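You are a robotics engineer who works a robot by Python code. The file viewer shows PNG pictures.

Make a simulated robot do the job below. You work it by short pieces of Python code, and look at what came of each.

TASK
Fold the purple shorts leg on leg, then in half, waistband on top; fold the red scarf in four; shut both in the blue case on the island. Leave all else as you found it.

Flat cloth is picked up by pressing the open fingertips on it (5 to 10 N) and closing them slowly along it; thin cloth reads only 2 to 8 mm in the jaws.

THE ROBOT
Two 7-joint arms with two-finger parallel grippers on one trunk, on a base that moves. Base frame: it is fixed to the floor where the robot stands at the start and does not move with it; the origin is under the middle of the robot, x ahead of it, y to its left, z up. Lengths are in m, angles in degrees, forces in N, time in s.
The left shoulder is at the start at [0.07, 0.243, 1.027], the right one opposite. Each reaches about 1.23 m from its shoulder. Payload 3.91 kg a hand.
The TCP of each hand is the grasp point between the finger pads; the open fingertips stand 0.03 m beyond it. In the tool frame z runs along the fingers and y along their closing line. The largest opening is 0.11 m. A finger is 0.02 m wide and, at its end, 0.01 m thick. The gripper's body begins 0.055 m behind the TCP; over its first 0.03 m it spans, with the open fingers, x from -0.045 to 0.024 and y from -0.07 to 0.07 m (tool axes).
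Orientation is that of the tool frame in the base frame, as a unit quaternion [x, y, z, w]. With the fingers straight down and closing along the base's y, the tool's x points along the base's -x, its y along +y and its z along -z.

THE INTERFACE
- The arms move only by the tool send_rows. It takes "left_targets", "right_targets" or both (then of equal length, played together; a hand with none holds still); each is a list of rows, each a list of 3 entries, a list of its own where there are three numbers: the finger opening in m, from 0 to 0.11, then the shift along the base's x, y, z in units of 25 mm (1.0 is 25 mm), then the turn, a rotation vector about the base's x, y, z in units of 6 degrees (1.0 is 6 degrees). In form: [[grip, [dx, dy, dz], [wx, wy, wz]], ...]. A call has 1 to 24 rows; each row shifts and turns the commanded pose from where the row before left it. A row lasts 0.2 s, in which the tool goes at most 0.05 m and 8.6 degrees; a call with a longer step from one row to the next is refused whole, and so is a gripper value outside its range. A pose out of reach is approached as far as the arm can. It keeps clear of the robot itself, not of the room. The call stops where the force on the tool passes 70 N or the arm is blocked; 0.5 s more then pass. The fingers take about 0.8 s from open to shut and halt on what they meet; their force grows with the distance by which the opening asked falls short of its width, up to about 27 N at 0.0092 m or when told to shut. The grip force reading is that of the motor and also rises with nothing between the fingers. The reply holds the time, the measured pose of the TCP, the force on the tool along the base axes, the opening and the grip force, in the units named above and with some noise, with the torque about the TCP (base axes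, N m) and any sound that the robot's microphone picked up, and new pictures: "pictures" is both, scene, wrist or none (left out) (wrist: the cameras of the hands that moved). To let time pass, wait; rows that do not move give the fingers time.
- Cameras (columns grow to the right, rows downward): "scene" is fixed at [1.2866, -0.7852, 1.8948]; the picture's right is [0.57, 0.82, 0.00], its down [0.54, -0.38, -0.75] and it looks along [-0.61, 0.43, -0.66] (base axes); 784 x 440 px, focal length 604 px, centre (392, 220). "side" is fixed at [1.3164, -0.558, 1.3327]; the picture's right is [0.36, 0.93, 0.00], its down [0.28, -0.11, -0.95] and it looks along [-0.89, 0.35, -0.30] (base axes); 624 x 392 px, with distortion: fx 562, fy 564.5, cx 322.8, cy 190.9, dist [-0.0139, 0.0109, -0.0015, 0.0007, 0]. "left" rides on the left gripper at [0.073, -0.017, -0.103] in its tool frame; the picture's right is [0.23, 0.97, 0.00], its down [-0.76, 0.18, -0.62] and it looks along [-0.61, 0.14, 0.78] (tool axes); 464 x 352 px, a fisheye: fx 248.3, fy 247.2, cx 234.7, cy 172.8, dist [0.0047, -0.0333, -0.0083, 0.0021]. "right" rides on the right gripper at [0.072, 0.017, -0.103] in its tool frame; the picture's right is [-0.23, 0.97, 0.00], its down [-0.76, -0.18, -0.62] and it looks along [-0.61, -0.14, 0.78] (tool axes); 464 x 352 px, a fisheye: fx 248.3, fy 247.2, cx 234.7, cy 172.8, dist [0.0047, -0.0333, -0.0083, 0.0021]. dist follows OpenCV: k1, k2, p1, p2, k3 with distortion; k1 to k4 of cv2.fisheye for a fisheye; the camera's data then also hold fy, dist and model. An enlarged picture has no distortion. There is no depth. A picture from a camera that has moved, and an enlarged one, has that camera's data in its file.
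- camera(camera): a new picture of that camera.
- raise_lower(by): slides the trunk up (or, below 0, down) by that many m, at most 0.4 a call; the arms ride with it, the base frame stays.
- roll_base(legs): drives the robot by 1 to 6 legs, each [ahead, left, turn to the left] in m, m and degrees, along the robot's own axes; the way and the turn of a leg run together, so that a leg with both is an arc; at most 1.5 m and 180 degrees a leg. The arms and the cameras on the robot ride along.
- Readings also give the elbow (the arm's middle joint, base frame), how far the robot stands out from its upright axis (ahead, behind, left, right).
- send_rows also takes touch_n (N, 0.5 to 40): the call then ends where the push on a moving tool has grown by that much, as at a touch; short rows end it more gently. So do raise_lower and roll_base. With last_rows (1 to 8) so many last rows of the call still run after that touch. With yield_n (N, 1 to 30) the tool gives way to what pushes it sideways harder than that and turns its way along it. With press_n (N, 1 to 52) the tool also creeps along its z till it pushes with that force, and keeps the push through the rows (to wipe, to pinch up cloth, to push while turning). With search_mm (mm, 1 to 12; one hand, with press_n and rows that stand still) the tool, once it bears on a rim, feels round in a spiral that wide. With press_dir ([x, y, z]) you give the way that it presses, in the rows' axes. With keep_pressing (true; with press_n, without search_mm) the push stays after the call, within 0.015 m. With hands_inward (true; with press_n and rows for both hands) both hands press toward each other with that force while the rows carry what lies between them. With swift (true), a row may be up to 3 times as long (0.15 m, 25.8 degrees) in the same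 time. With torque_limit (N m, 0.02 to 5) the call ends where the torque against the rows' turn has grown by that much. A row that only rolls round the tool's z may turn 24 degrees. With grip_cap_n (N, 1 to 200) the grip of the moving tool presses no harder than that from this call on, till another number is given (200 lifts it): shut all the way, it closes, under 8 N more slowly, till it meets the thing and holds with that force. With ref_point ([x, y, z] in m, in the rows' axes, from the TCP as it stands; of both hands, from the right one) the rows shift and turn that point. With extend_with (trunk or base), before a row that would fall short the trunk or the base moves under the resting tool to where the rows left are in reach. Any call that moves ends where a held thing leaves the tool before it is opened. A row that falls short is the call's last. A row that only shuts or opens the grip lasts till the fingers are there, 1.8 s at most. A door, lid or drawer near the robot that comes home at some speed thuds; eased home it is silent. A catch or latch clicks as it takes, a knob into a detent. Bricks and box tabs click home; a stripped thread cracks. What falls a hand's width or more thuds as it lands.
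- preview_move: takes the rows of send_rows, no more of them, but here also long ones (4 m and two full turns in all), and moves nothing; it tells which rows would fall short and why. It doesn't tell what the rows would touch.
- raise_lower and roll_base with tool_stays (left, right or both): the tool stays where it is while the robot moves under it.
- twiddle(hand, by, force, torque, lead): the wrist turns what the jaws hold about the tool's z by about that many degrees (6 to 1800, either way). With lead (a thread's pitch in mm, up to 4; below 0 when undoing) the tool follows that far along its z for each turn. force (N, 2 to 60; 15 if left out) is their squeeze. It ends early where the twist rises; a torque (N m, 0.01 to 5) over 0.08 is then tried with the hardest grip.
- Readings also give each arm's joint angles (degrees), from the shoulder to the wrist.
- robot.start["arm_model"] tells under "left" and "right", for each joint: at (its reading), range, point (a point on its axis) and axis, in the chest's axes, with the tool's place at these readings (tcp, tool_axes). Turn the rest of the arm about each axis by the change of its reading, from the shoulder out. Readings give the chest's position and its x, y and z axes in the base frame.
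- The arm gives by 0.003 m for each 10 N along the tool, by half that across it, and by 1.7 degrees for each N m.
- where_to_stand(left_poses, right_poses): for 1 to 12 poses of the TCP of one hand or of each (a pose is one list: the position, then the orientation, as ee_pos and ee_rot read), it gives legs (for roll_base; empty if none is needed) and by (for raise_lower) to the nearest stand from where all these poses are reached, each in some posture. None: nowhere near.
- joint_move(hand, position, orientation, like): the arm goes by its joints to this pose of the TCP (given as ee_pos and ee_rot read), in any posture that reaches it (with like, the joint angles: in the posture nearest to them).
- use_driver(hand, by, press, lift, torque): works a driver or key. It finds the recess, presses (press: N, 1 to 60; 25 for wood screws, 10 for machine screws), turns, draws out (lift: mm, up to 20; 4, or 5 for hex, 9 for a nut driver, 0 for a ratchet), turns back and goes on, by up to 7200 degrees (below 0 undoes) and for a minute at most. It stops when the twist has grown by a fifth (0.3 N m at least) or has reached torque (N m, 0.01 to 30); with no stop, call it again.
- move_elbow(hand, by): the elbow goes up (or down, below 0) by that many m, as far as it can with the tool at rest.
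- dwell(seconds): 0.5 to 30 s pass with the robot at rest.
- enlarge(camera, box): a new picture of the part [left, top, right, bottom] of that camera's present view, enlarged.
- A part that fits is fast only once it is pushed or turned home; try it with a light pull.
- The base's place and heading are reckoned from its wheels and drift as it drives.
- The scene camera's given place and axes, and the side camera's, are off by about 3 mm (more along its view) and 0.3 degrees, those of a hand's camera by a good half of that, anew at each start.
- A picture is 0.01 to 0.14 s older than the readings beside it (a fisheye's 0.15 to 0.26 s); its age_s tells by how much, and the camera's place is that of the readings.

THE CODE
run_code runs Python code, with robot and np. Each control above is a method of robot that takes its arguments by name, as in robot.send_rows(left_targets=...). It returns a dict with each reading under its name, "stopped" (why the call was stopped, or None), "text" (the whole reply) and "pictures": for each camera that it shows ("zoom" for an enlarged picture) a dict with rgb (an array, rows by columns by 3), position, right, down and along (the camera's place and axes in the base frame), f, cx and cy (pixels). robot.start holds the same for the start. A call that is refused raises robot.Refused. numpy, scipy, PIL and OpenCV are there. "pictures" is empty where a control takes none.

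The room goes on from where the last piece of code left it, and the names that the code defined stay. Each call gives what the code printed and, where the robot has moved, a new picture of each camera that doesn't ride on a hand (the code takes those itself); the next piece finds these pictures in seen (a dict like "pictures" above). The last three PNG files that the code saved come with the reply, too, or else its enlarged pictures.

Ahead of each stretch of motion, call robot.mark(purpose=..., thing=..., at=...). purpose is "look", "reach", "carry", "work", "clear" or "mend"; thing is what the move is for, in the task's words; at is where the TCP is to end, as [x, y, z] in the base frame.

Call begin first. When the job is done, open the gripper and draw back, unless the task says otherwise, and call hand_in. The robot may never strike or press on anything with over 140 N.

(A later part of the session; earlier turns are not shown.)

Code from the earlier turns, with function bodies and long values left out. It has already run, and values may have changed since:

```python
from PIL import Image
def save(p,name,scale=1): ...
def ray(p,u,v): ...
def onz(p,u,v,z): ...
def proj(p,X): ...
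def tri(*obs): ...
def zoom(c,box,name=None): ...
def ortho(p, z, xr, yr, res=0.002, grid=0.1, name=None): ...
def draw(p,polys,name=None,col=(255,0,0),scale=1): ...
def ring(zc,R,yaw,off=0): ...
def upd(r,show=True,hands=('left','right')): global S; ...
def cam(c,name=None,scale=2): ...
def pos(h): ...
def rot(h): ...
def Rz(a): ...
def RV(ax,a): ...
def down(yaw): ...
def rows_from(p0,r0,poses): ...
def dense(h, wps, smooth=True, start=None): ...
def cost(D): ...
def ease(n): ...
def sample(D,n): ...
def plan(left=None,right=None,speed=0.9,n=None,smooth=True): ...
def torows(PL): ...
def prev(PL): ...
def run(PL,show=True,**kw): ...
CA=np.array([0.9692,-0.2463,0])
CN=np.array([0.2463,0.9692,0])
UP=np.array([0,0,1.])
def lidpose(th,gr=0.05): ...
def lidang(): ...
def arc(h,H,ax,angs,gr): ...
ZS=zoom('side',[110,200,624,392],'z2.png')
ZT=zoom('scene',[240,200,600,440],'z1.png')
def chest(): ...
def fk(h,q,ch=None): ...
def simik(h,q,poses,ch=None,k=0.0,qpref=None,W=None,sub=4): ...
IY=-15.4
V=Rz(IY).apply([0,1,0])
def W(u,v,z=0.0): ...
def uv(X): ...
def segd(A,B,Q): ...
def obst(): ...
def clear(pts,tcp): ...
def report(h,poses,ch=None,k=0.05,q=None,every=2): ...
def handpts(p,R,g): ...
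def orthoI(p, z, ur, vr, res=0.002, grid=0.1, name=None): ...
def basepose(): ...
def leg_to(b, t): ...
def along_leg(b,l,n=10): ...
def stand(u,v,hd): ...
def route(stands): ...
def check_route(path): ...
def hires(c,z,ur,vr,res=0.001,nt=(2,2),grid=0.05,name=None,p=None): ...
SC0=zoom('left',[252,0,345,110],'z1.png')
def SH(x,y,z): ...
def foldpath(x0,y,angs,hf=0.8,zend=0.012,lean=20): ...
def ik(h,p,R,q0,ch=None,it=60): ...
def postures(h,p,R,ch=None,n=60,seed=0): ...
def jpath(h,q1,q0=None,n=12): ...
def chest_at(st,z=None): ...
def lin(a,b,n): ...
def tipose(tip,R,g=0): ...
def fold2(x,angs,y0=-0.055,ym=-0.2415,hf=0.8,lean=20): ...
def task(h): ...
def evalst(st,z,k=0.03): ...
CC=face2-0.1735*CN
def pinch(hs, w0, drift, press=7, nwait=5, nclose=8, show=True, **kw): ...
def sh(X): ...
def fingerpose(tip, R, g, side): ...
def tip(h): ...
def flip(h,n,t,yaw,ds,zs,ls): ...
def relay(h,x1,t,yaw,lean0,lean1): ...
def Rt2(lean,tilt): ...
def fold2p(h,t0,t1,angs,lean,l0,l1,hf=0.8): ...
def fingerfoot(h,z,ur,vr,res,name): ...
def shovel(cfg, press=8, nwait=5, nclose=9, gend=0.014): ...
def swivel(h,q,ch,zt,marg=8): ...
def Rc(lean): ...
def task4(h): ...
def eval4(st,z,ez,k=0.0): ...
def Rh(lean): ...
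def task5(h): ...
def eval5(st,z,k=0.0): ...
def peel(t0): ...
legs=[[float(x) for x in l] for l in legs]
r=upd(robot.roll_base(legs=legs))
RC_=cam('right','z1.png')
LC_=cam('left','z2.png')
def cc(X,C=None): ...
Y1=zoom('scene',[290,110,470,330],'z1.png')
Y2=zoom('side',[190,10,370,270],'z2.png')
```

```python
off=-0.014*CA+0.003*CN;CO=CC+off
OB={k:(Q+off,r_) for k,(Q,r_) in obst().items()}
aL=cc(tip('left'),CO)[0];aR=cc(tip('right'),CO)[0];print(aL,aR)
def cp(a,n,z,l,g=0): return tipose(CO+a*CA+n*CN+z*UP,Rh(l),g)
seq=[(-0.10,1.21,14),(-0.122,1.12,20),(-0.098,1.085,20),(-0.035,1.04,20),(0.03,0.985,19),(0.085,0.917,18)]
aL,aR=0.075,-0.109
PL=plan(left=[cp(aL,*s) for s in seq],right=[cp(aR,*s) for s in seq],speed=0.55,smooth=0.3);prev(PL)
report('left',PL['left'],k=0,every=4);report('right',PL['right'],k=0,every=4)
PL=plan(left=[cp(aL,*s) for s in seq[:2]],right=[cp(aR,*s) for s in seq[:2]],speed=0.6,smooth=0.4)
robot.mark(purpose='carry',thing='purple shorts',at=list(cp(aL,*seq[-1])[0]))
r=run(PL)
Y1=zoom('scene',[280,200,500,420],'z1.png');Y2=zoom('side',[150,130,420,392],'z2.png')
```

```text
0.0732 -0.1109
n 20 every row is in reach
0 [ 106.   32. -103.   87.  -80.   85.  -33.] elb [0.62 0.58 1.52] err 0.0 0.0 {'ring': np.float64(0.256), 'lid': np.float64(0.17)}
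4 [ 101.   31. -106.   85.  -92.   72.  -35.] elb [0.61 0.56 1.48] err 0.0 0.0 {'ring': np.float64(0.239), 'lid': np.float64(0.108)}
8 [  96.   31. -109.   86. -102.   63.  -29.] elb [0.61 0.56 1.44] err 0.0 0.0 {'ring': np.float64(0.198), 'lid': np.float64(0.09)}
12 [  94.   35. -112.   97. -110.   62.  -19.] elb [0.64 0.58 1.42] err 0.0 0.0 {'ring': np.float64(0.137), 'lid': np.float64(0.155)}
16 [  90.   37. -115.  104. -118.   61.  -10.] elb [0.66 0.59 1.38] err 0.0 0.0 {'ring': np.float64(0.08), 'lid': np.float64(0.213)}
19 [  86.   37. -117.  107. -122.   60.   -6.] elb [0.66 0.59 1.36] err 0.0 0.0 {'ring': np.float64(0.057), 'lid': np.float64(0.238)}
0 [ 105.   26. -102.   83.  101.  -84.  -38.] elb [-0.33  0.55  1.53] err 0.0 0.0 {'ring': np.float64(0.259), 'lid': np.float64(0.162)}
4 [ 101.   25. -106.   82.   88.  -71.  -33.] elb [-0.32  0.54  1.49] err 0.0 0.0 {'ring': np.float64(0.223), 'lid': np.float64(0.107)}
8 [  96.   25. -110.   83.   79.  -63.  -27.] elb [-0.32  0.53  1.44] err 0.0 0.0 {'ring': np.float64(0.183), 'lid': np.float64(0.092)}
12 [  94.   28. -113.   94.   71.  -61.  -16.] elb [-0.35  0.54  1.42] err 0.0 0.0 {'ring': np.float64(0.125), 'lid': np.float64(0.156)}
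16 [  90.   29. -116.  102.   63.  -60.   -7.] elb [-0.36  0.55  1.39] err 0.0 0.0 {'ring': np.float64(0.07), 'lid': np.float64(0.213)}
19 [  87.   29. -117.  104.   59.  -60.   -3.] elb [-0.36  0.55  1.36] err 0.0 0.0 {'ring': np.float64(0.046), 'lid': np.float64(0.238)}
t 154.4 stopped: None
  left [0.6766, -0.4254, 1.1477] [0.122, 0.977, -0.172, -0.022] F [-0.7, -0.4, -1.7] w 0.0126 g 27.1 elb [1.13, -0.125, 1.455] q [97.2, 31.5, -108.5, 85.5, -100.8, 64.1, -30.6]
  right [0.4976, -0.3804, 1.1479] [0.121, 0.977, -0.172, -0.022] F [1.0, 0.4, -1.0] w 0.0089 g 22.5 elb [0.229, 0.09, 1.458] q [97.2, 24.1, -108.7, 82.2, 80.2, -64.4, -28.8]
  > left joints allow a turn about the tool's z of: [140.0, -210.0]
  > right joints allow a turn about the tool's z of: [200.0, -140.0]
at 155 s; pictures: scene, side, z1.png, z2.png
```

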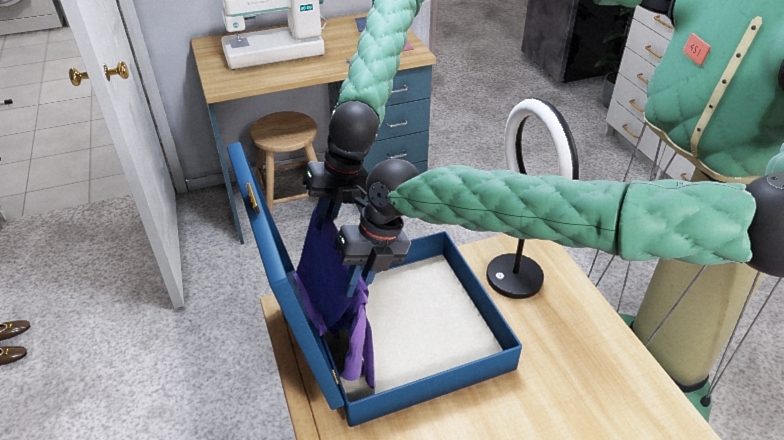

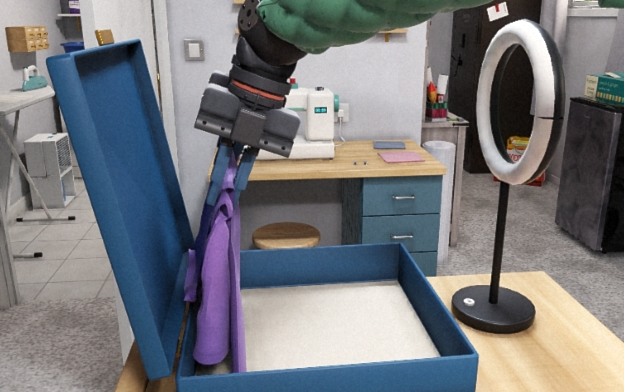

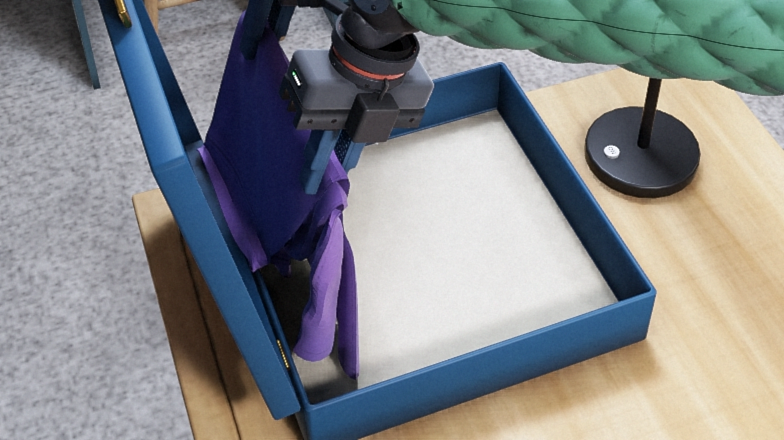

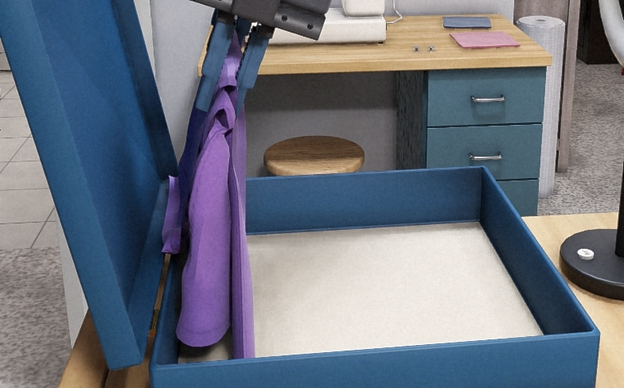

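```python
seq=[(-0.112,1.10,20),(-0.088,1.078,20),(-0.035,1.04,19),(0.028,0.985,16),(0.082,0.918,13)]
PL=plan(left=[cp(aL,*s) for s in seq],right=[cp(aR,*s) for s in seq],speed=0.45,smooth=0.25)
r=run(PL);print(uv(r['left_elbow']),uv(r['right_elbow']))
Y1=zoom('scene',[280,200,540,420],'z1.png');Y2=zoom('side',[150,130,500,392],'z2.png');cam('right','z3.png');
```

```text
t 159.1 stopped: None
  left [0.7243, -0.2303, 0.9482] [0.124, 0.985, -0.116, -0.012] F [-0.5, -0.5, -0.8] w 0.0125 g 26.6 elb [1.18, -0.112, 1.366] q [86.9, 36.7, -115.9, 105.1, -115.8, 60.8, -10.7]
  right [0.5464, -0.1851, 0.9476] [0.126, 0.985, -0.113, -0.012] F [0.0, -0.4, -0.1] w 0.0089 g 22.6 elb [0.191, 0.119, 1.37] q [87.7, 29.0, -116.7, 102.2, 66.2, -60.3, -7.7]
  > left joints allow a turn about the tool's z of: [170.0, -230.0]
  > right joints allow a turn about the tool's z of: [250.0, -170.0]
[0.6527 0.5978 1.366 ] [-0.3621  0.5579  1.37  ]
at 159 s; pictures: scene, side, z1.png, z2.png, z3.png
```

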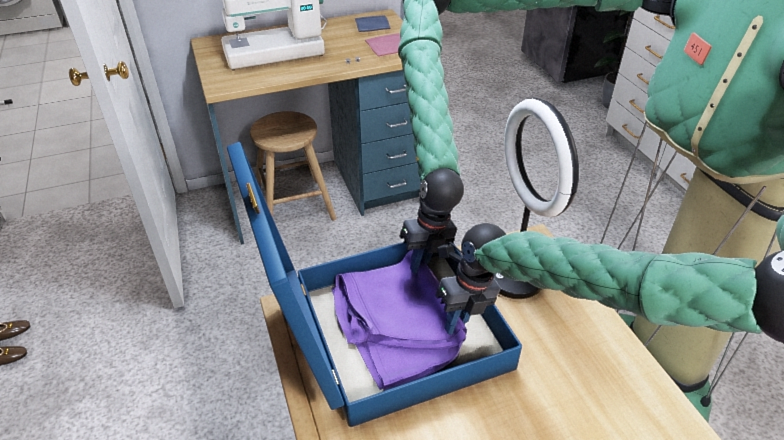

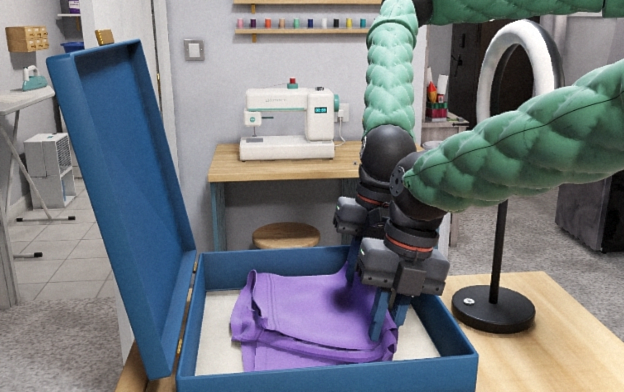

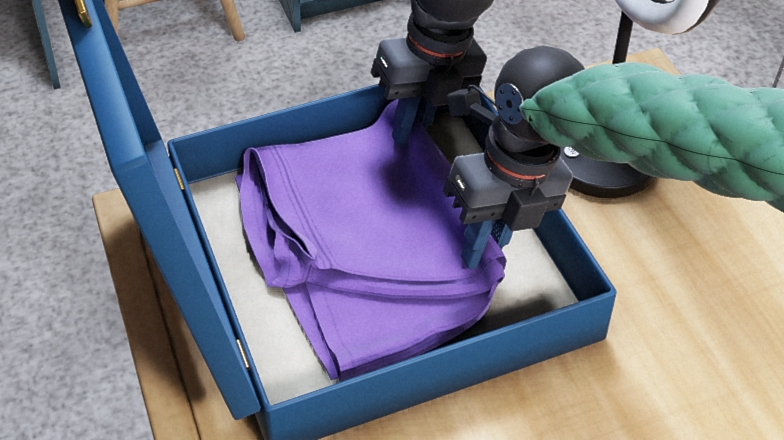

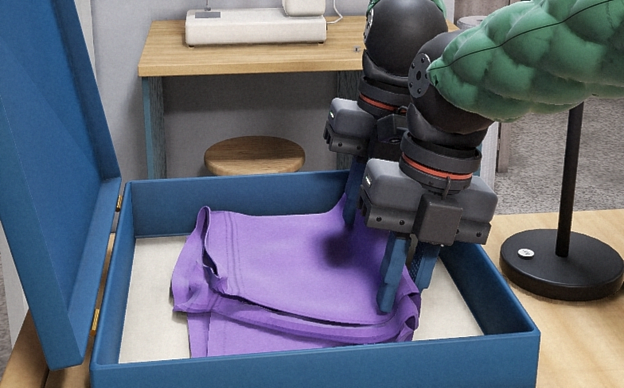

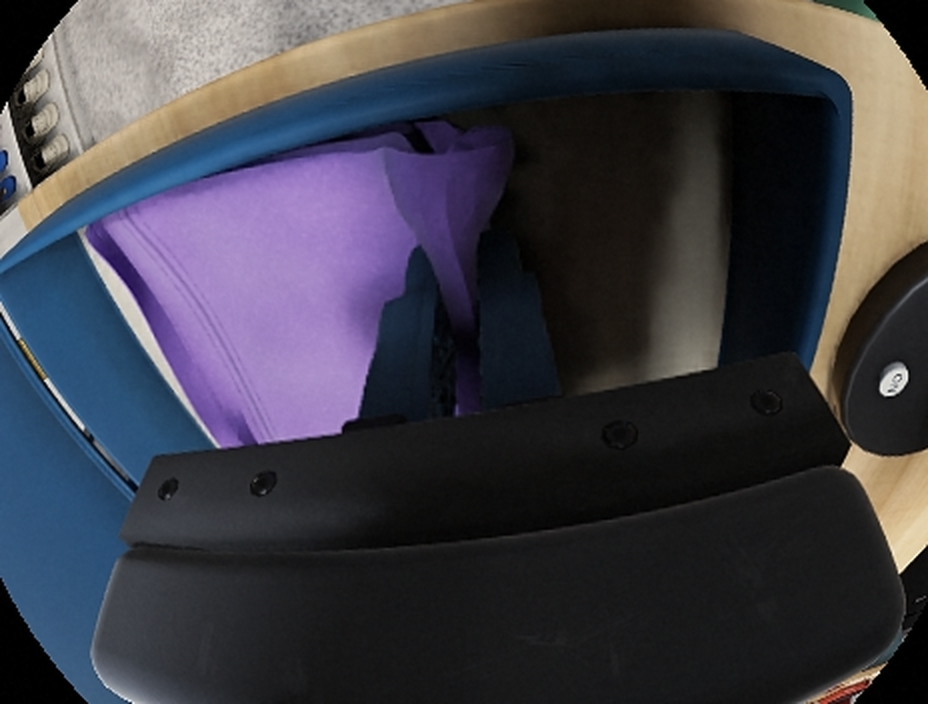

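```python
seq=[(0.084,0.911,13,0.0),(0.086,0.909,13,0.026),(0.092,0.910,11,0.04),(0.102,0.913,8,0.044),(0.112,0.922,5,0.044),(0.114,0.94,2,0.044),(0.108,0.968,0,0.046),(0.098,0.995,0,0.05),(0.09,1.01,0,0.05)]
robot.mark(purpose='clear',thing='purple shorts',at=list(cp(aL,*seq[-1])[0]))
r=run({'left':[cp(aL,*s) for s in seq],'right':[cp(aR,*s) for s in seq]})
Y1=zoom('scene',[280,200,540,420],'z1.png');Y2=zoom('side',[150,130,500,392],'z2.png');cam('right','z3.png');
```

```text
t 161.4 stopped: None
  left [0.7261, -0.2312, 1.0402] [0.124, 0.992, 0.002, -0.003] F [-0.3, 0.0, -0.1] w 0.0497 g 0.0 elb [1.186, -0.111, 1.414] q [92.5, 37.6, -112.0, 103.6, -93.3, 69.2, -22.9]
  right [0.5478, -0.1854, 1.0404] [0.122, 0.993, 0.001, -0.002] F [0.5, 0.4, -0.2] w 0.0497 g 0.0 elb [0.187, 0.121, 1.416] q [92.5, 29.7, -111.8, 100.7, 87.7, -69.3, -20.1]
  > left joints allow a turn about the tool's z of: [140.0, -190.0]
  > right joints allow a turn about the tool's z of: [190.0, -150.0]
at 161 s; pictures: scene, side, z1.png, z2.png, z3.png
```

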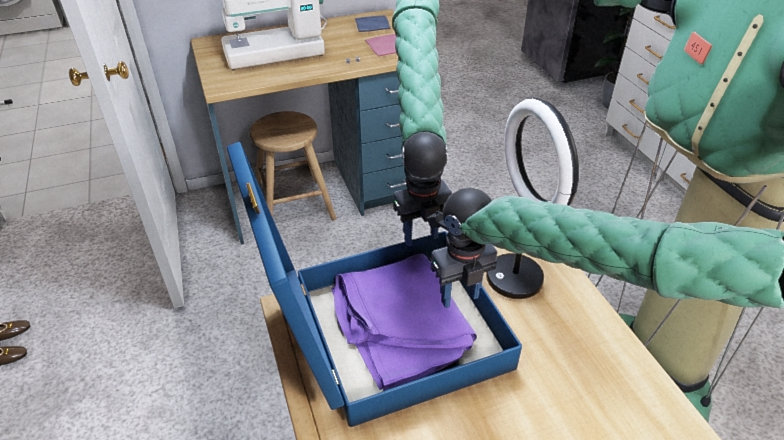

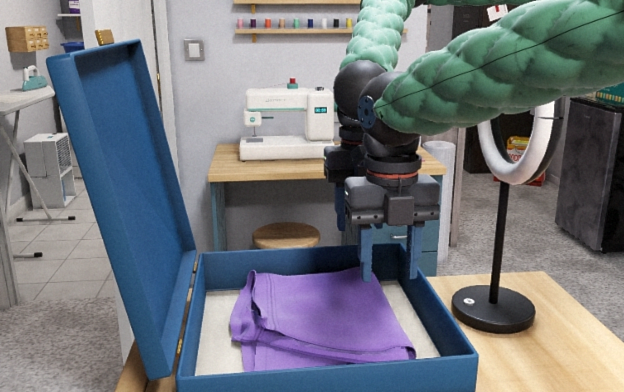

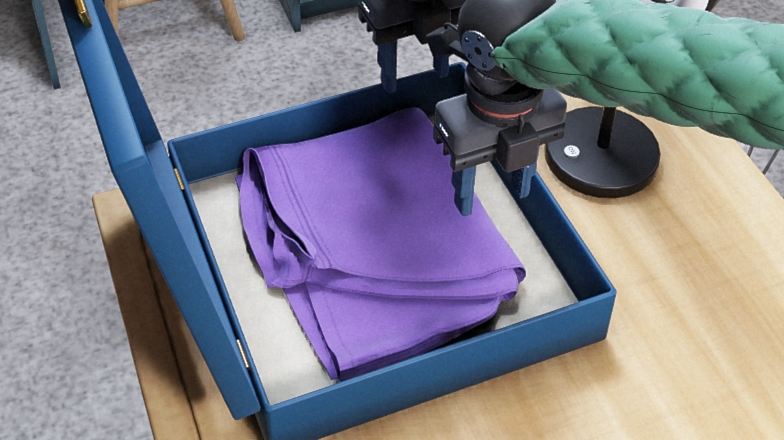

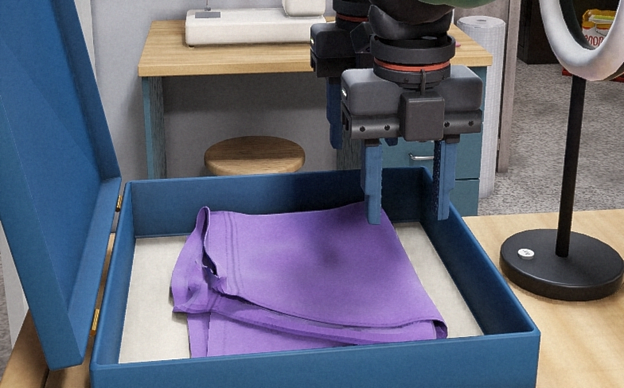

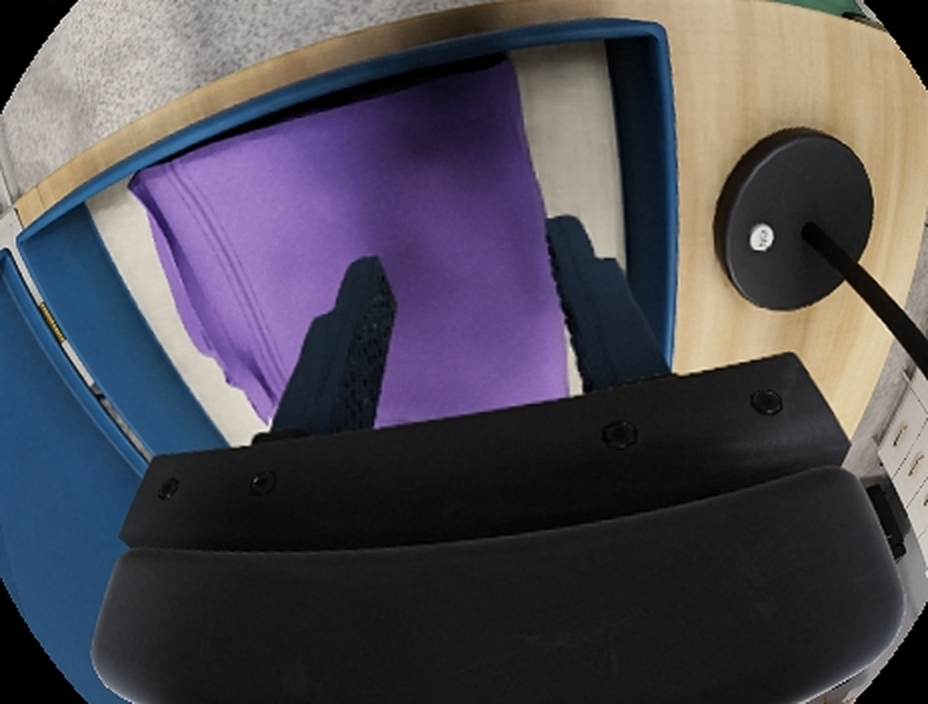

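```python
for nm,a,b in[('waist centre top',(247,150),(203,208)),('waist corner',(312,258),(213,283)),('fold end',(523,268),(444,322))]:
    X,e=tri((Y1,*a),(Y2,*b));print(nm,cc(X),e)
PL=plan(left=[cp(0.11,0.06,1.15,0,0.05),cp(0.15,0.07,1.30,0,0.05)],right=[cp(-0.109,0.06,1.15,0,0.05),cp(-0.109,0.07,1.30,0,0.05)],speed=0.9)
report('right',PL['right'],k=0,every=3)
robot.mark(purpose='clear',thing='purple shorts',at=list(PL['left'][-1][0]))
r=run(PL)
legs,path=route([stand(0.93,1.125,-94)]);legs=[[float(x) for x in l] for l in legs];print(legs);check_route(path)
```

```text
waist centre top [-0.1556 -0.0941  0.9226] [0.0014, 0.0014]
waist corner [ 0.0161 -0.0813  0.9279] [0.0026, 0.0026]
fold end [0.0952 0.1168 0.9195] [0.0, 0.0]
0 [  93.   30. -111.  100.   89.  -70.  -21.] elb [-0.36  0.55  1.42] err 0.0 0.0 {'ring': np.float64(0.099), 'lid': np.float64(0.233)}
3 [  99.   31. -107.   99.   96.  -76.  -24.] elb [-0.37  0.56  1.47] err 0.0 0.0 {'ring': np.float64(0.141), 'lid': np.float64(0.234)}
6 [ 106.   31. -103.   99.  102.  -83.  -25.] elb [-0.38  0.57  1.53] err 0.0 0.0 {'ring': np.float64(0.149), 'lid': np.float64(0.261)}
8 [ 108.   32. -102.   99.  105.  -85.  -26.] elb [-0.38  0.58  1.55] err 0.0 0.0 {'ring': np.float64(0.161), 'lid': np.float64(0.275)}
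t 164.3 stopped: None
  left [0.7934, -0.2679, 1.3291] [0.124, 0.992, -0.001, 0.0] F [-0.2, -0.2, -0.2] w 0.0497 g 0.1 elb [1.259, -0.062, 1.54] q [110.7, 45.4, -103.9, 104.1, -76.4, 87.3, -32.5]
  right [0.5434, -0.2041, 1.33] [0.126, 0.992, 0.0, -0.002] F [0.1, 0.5, 0.5] w 0.0497 g 0.0 elb [0.1821, 0.154, 1.556] q [109.2, 31.4, -101.9, 99.7, 105.2, -85.6, -24.6]
  > left joints allow a turn about the tool's z of: [140.0, -220.0]
  > right joints allow a turn about the tool's z of: [220.0, -140.0]
[[-0.0393, 0.8158, -4.3]]
[0.28 1.12] -91 gap 0.11 [np.float64(0.28), np.float64(0.154)] elbows [[0.88, 0.66], [-0.22, 0.6]]
[0.44 1.12] -91 gap 0.12 [np.float64(0.388), np.float64(0.162)] elbows [[1.03, 0.65], [-0.06, 0.61]]
[0.6  1.13] -92 gap 0.12 [np.float64(0.494), np.float64(0.166)] elbows [[1.19, 0.65], [0.09, 0.62]]
[0.77 1.13] -93 gap 0.12 [np.float64(0.617), np.float64(0.191)] elbows [[1.35, 0.64], [0.25, 0.63]]
[0.93 1.12] -94 gap 0.12 [np.float64(0.748), np.float64(0.267)] elbows [[1.5, 0.63], [0.4, 0.63]]
at 164 s; pictures: scene, side
```

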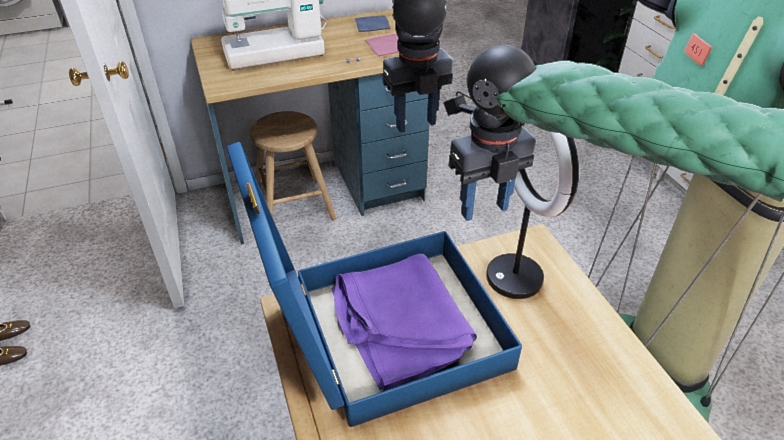

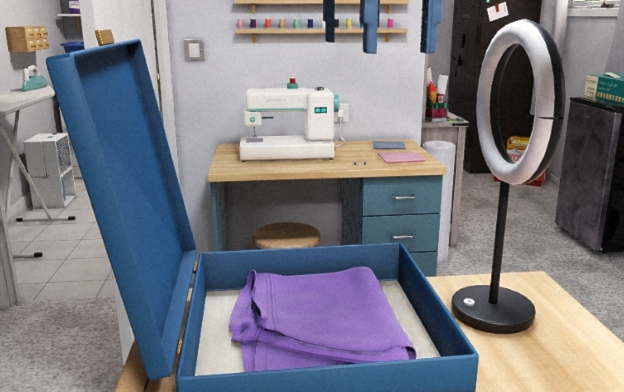

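```python
robot.mark(purpose='reach',thing='red scarf',at=list(W(1.09,0.33,1.33)))
r=upd(robot.roll_base(legs=legs));print(uv([*r['robot x, y, heading'][:2],0]),r['robot x, y, heading'][2]-IY,uv(tip('left')),uv(tip('right')))
RS_=cam('right','z1.png');LS_=cam('left','z2.png')
hires('right',0.882,(0.7,1.3),(-0.05,0.78),0.001,(2,3),name='o1.png');
```

```text
t 169.4 stopped: None
  left [1.5426, -0.457, 1.3295] [0.149, 0.989, -0.001, 0.0] F [0.3, -0.3, -0.3] w 0.0497 g 0.1 elb [2.017, -0.274, 1.541] q [110.7, 45.3, -103.9, 104.1, -76.4, 87.4, -32.4]
  right [1.2948, -0.3813, 1.3298] [0.15, 0.989, 0.0, -0.001] F [0.2, 0.2, 0.1] w 0.0497 g 0.0 elb [0.951, -0.005, 1.555] q [109.1, 31.7, -101.9, 99.8, 105.2, -85.6, -24.7]
[0.919  1.1422 0.    ] -92.69999999999999 [1.0939 0.3614 1.2995] [0.8348 0.3686 1.2998]
at 169 s; pictures: scene, side, z1.png, z2.png, o1.png
```

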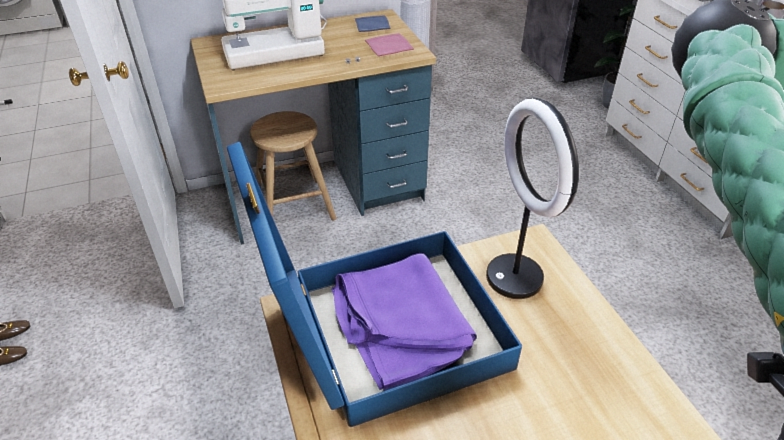

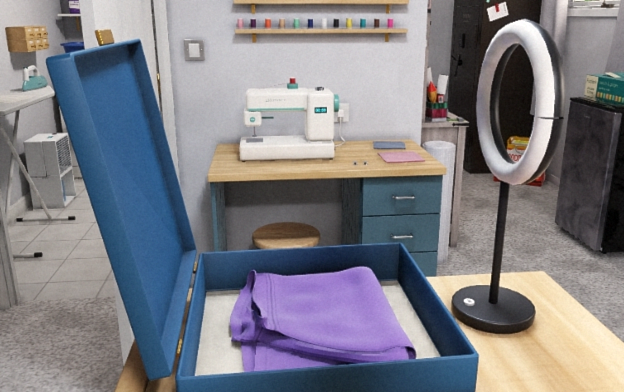

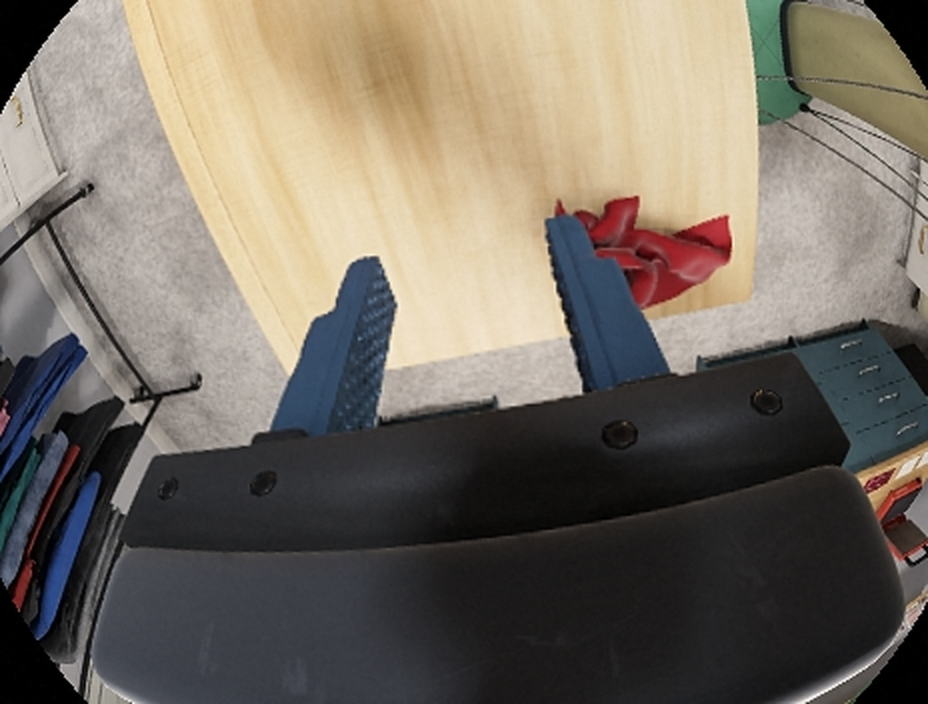

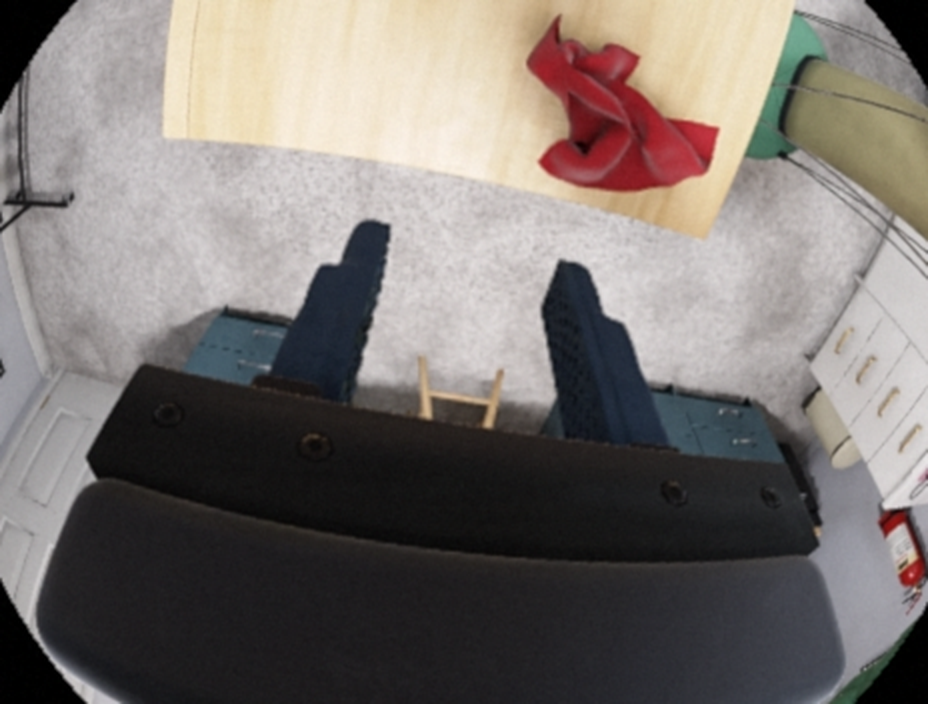

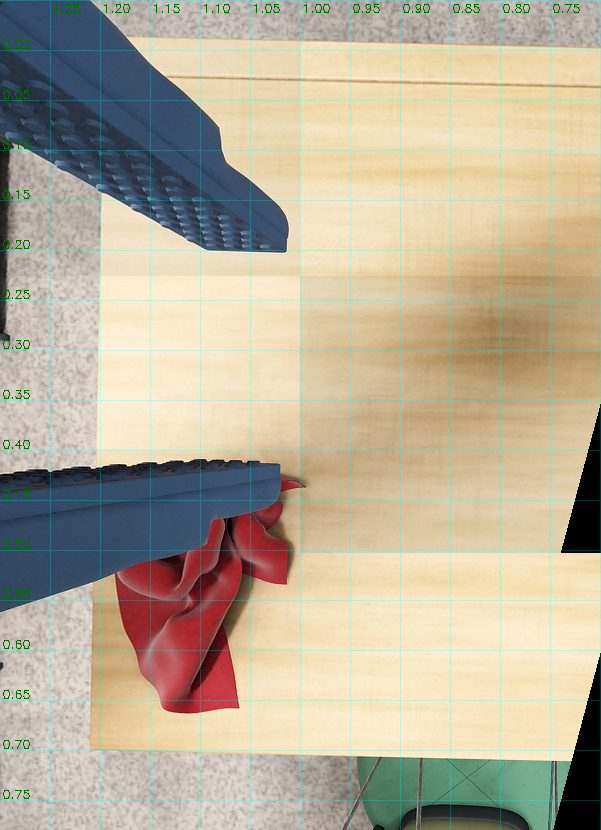

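```python
SA=zoom('left',[255,0,368,105],'z1.png')
Image.fromarray(SA['rgb']).resize((928,928),Image.LANCZOS).save('z1.png')
hires('left',0.89,(0.96,1.24),(0.38,0.70),0.0003,(2,2),grid=0.02,name='o1.png');
Image.fromarray(SC0['rgb']).resize((928,928),Image.LANCZOS).save('z2.png')
```

```text
at 169 s; pictures: z1.png, o1.png, z2.png
```

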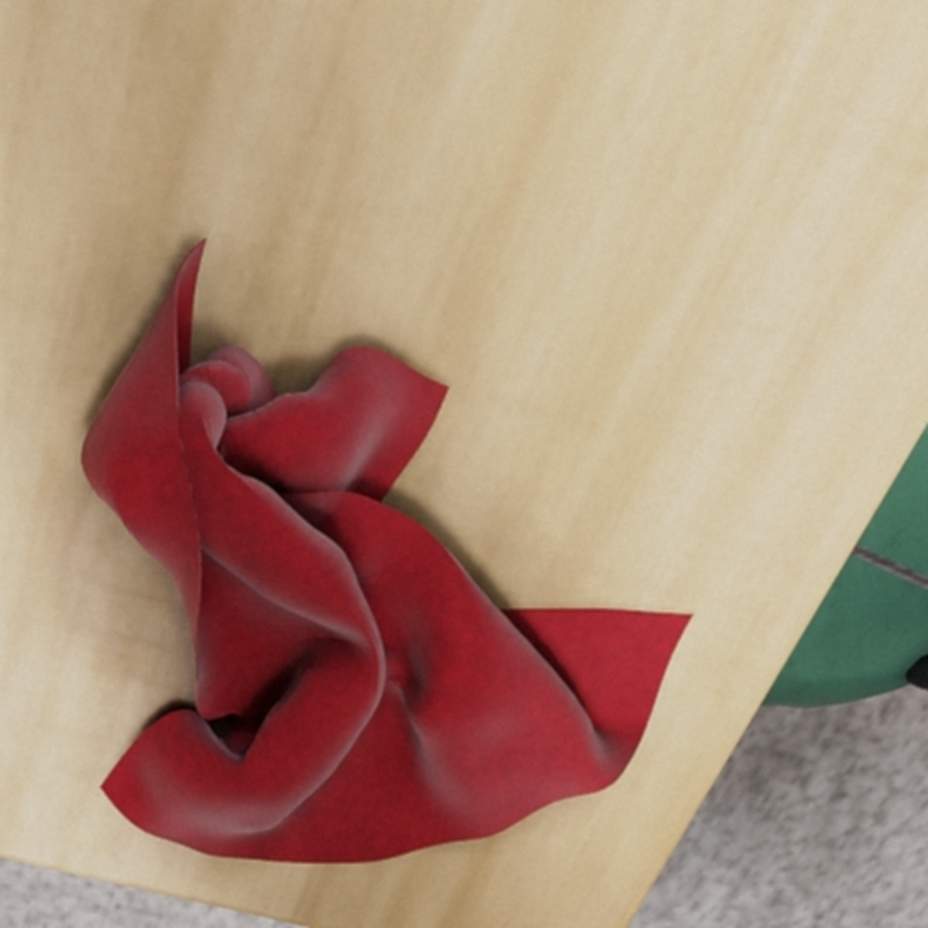

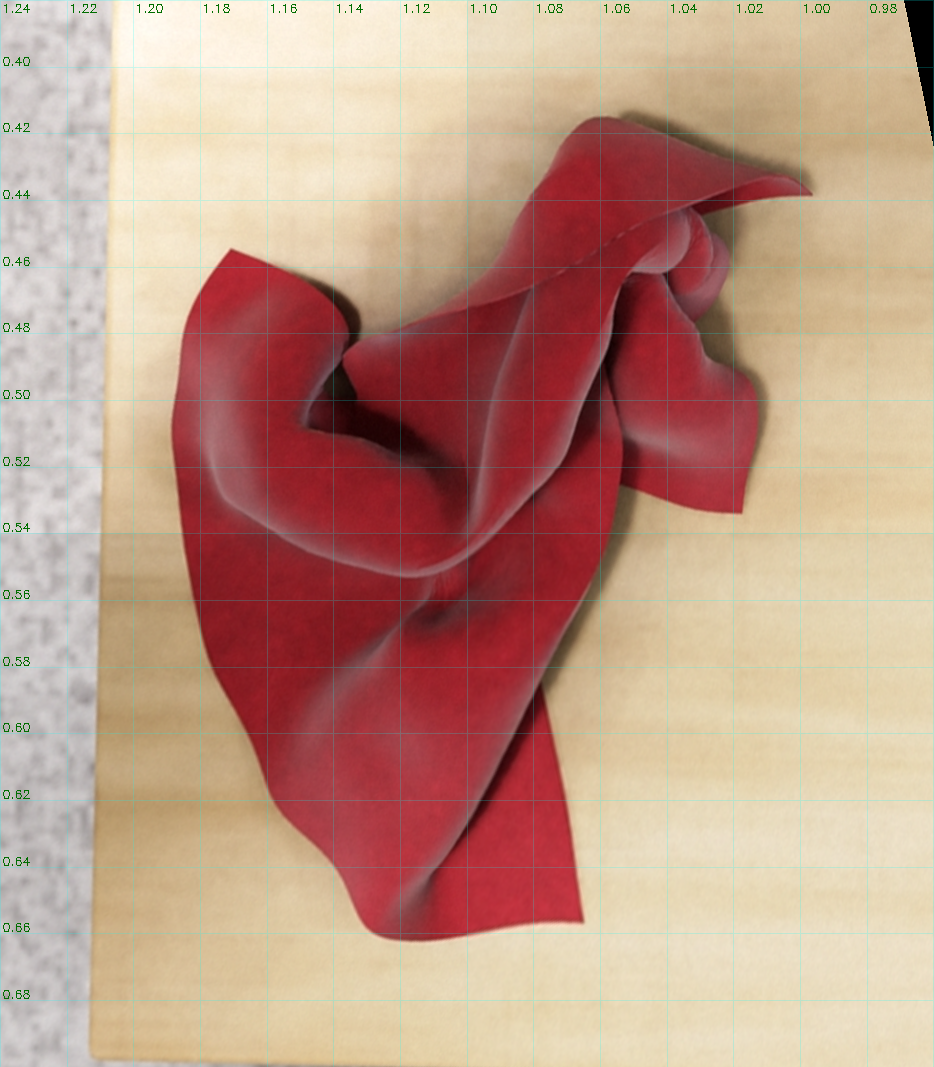

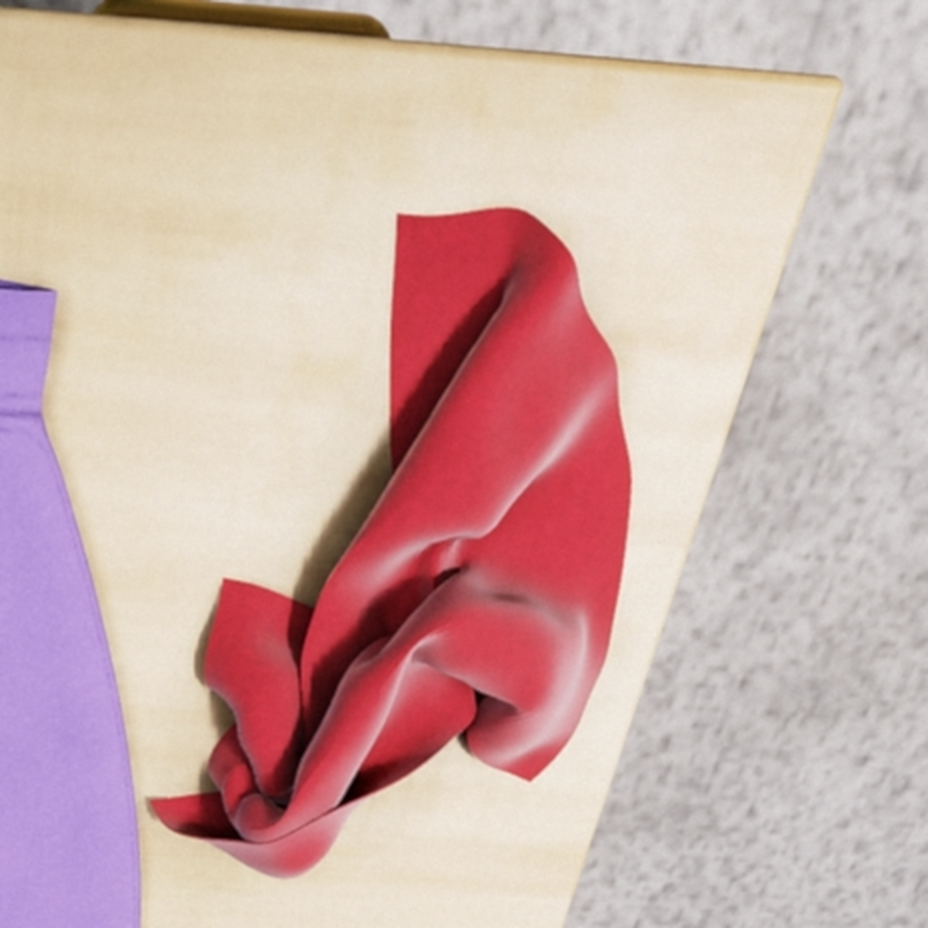

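```python
OB={k:(Q+0.005*V,r_) for k,(Q,r_) in obst().items()}
pr=tipose(W(1.078,0.638,0.95),down(IY+2),0.03);pl=tipose(W(1.166,0.468,0.955),down(IY-120),0.032)
PL=plan(left=[pl],right=[pr],speed=0.9);prev(PL)
report('left',PL['left'],k=0,every=5);report('right',PL['right'],k=0,every=5)
robot.mark(purpose='reach',thing='red scarf',at=list(pr[0]))
r=run(PL)
fingerfoot('left',0.886,(1.10,1.22),(0.41,0.53),0.0002,'o1.png');fingerfoot('right',0.882,(1.02,1.14),(0.57,0.69),0.0002,'o2.png')
SB=zoom('left',[150,20,330,200],'z1.png')
```

```text
n 17 every row is in reach
0 [ 110.   45. -104.  104.  -77.   87.  -36.] elb [1.51 0.65 1.53] err 0.0 0.0 {'ring': np.float64(0.812), 'lid': np.float64(0.748)}
5 [ 103.   49. -106.  110.  -85.   81.  -70.] elb [1.54 0.66 1.48] err 0.0 0.0 {'ring': np.float64(0.814), 'lid': np.float64(0.773)}
10 [  96.   52. -110.  114.  -93.   74. -106.] elb [1.56 0.68 1.43] err 0.0 0.0 {'ring': np.float64(0.829), 'lid': np.float64(0.799)}
15 [  91.   53. -116.  114. -101.   67. -141.] elb [1.56 0.69 1.39] err 0.0 0.0 {'ring': np.float64(0.848), 'lid': np.float64(0.824)}
16 [  90.   53. -117.  114. -102.   66. -144.] elb [1.56 0.69 1.38] err 0.0 0.0 {'ring': np.float64(0.85), 'lid': np.float64(0.826)}
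0 [ 108.   32. -102.  100.  105.  -85.  -25.] elb [0.41 0.63 1.55] err 0.0 0.0 {'ring': np.float64(0.255), 'lid': np.float64(0.532)}
5 [ 103.   27. -106.  110.   98.  -77.  -12.] elb [0.45 0.6  1.51] err 0.0 0.0 {'ring': np.float64(0.246), 'lid': np.float64(0.545)}
10 [  97.   18. -110.  115.   88.  -71.    2.] elb [0.52 0.56 1.45] err 0.0 0.0 {'ring': np.float64(0.267), 'lid': np.float64(0.513)}
15 [  88.    8. -115.  113.   78.  -68.   14.] elb [0.62 0.54 1.38] err 0.0 0.0 {'ring': np.float64(0.322), 'lid': np.float64(0.512)}
16 [  88.    7. -115.  113.   77.  -68.   15.] elb [0.63 0.54 1.37] err 0.0 0.0 {'ring': np.float64(0.328), 'lid': np.float64(0.514)}
t 173.9 stopped: None
  left [1.6426, -0.3738, 0.9845] [0.925, 0.379, 0.0, 0.001] F [-0.3, -0.2, -0.2] w 0.0328 g 0.1 elb [2.085, -0.255, 1.389] q [90.2, 54.1, -116.3, 114.9, -102.2, 66.3, -144.1]
  right [1.6025, -0.1861, 0.9788] [0.116, 0.993, 0.001, 0.001] F [0.2, 0.6, 0.3] w 0.0317 g 0.1 elb [1.141, -0.156, 1.371] q [88.1, 6.2, -115.0, 113.5, 77.0, -67.7, 15.7]
  > left joints allow a turn about the tool's z of: [20.0, -320.0]
  > right joints allow a turn about the tool's z of: [180.0, -190.0]
at 174 s; pictures: scene, side, o1.png, o2.png, z1.png
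```

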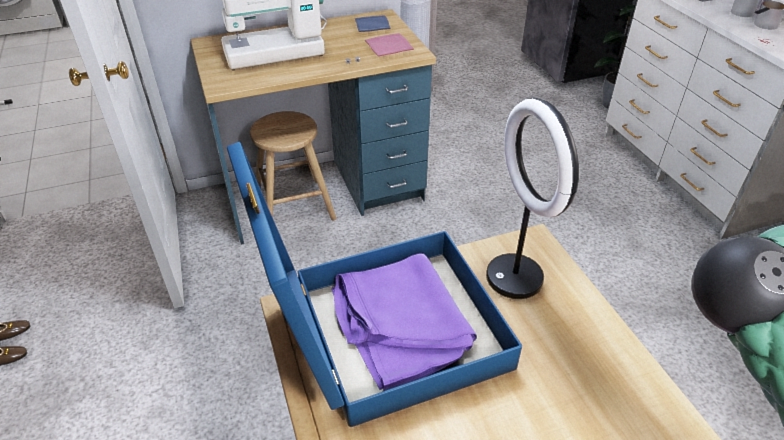

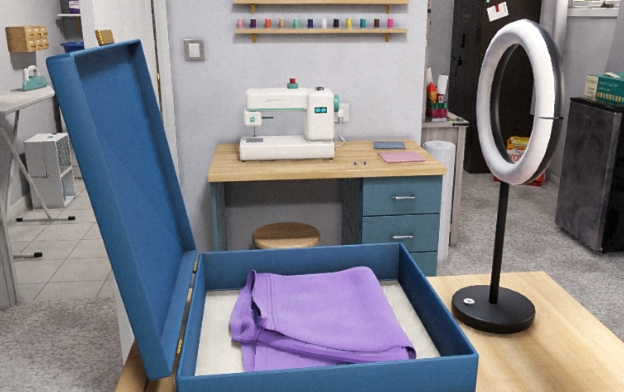

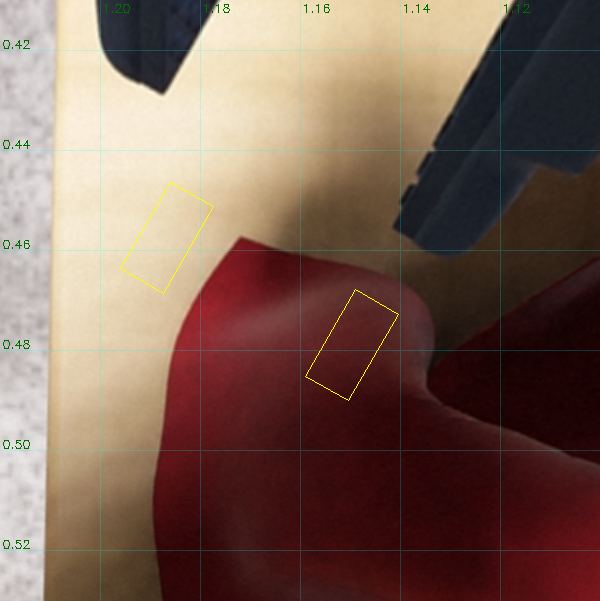

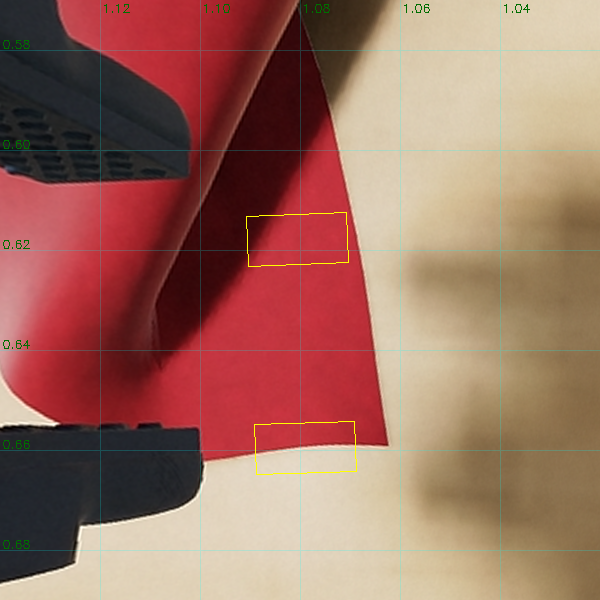

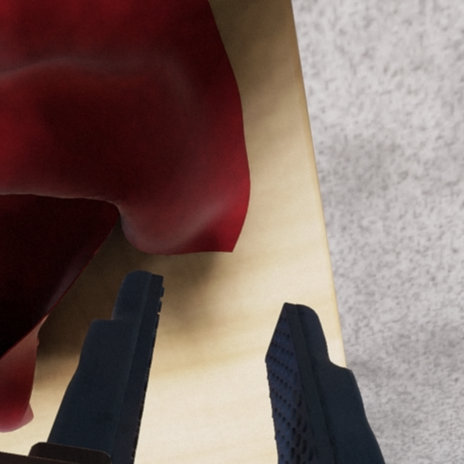

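```python
pr=tipose(W(1.078,0.637,0.889),down(IY+2),0.03);pl=tipose(W(1.1655,0.474,0.89),down(IY-120),0.032)
robot.mark(purpose='reach',thing='red scarf',at=list(pr[0]-0.008*UP))
r=run(plan(left=[pl],right=[pr],speed=0.4),show=False)
r=pinch(('left','right'),0.031,{'left':np.zeros(3),'right':np.zeros(3)},press=7,nwait=5,nclose=6)
print(uv(tip('left')),uv(tip('right')))
zoom('left',[150,60,330,220],'z1.png');zoom('right',[140,60,320,220],'z2.png');
```

```text
t 178.3 stopped: None
  left [1.6408, -0.3683, 0.911] [0.926, 0.379, -0.002, -0.004] F [0.2, 1.0, 7.9] w 0.0021 g 27.0 elb [2.069, -0.262, 1.351] q [84.1, 51.9, -117.1, 110.9, -106.4, 61.7, -143.5]
  right [1.6003, -0.1872, 0.9118] [0.115, 0.993, -0.002, 0.001] F [0.8, -0.3, 5.5] w 0.0016 g 27.3 elb [1.15, -0.155, 1.327] q [83.6, 5.2, -118.7, 109.5, 72.1, -65.1, 15.3]
  > left joints allow a turn about the tool's z of: [30.0, -320.0]
  > right joints allow a turn about the tool's z of: [200.0, -190.0]
[1.1648 0.4732 0.881 ] [1.0779 0.6368 0.8818]
at 178 s; pictures: scene, side, z1.png, z2.png
```

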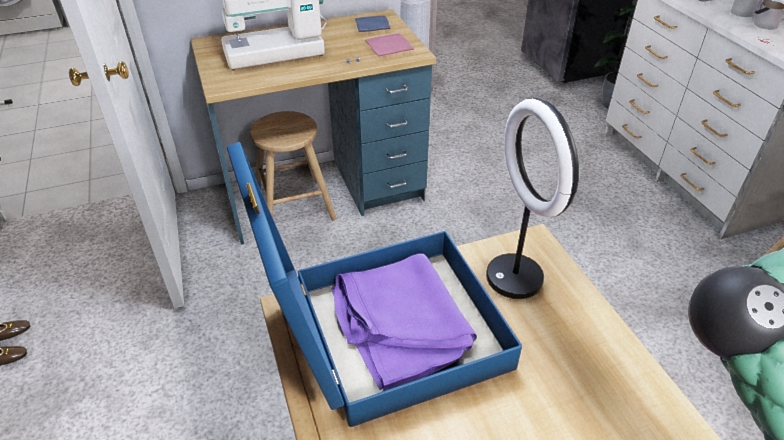

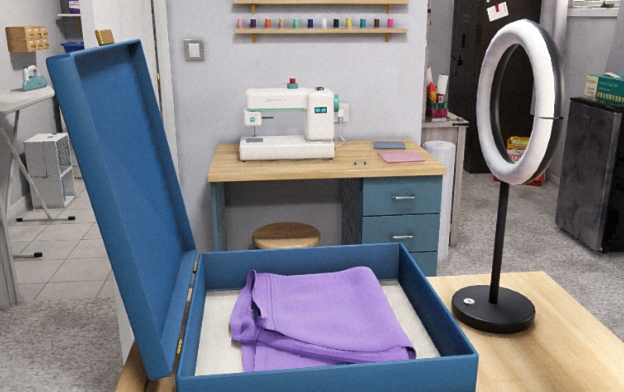

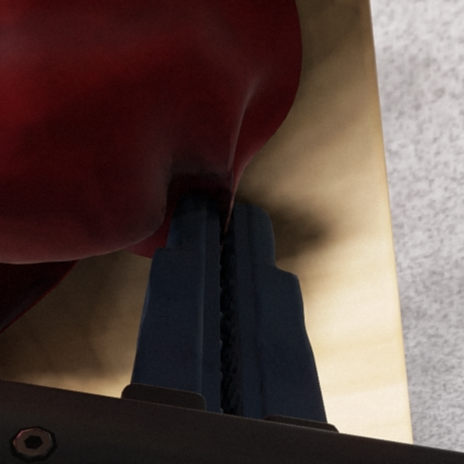

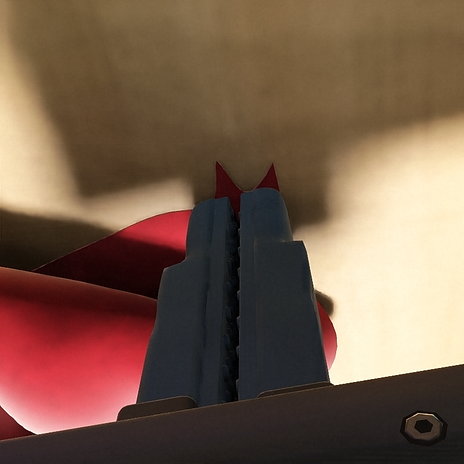

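```python
IY2=IY-1.3
Rv=down(IY2-90)
wl=[tipose(W(1.15,0.46,0.96),down(IY-115)),tipose(W(1.07,0.40,1.14),down(IY-103)),tipose(W(0.95,0.35,1.25),Rv)]
wr=[tipose(W(1.065,0.635,0.96),down(IY-10)),tipose(W(1.02,0.62,1.14),down(IY-55)),tipose(W(0.955,0.595,1.25),Rv)]
PL=plan(left=wl,right=wr,speed=0.75,smooth=0.6);prev(PL)
print([round(float(np.linalg.norm(a[0]-b[0])),3) for a,b in zip(PL['left'],PL['right'])])
robot.mark(purpose='work',thing='red scarf',at=list(wr[-1][0]))
r=run(PL);print(r['left_contact_force'],r['right_contact_force'])
cam('left','z1.png');cam('right','z2.png');
```

```text
n 17 every row is in reach
[0.187, 0.19, 0.194, 0.197, 0.201, 0.205, 0.209, 0.213, 0.218, 0.223, 0.227, 0.229, 0.232, 0.236, 0.24, 0.243, 0.245]
t 182.3 stopped: None
  left [1.4004, -0.4294, 1.2775] [0.803, 0.596, 0.002, 0.002] F [-0.1, 0.1, -0.3] w 0.002 g 27.4 elb [1.893, -0.32, 1.517] q [104.3, 32.0, -101.4, 99.1, -79.2, 84.7, -113.5]
  right [1.4702, -0.1954, 1.2778] [0.802, 0.597, 0.003, -0.001] F [0.6, 0.2, -0.3] w 0.0016 g 26.8 elb [0.994, -0.053, 1.538] q [105.7, 25.2, -97.2, 124.1, 101.2, -81.7, 96.0]
  > left joints allow a turn about the tool's z of: [50.0, -300.0]
  > right joints allow a turn about the tool's z of: [80.0, -260.0]
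[-0.1, 0.1, -0.3] [0.6, 0.2, -0.3]
at 183 s; pictures: scene, side, z1.png, z2.png
```

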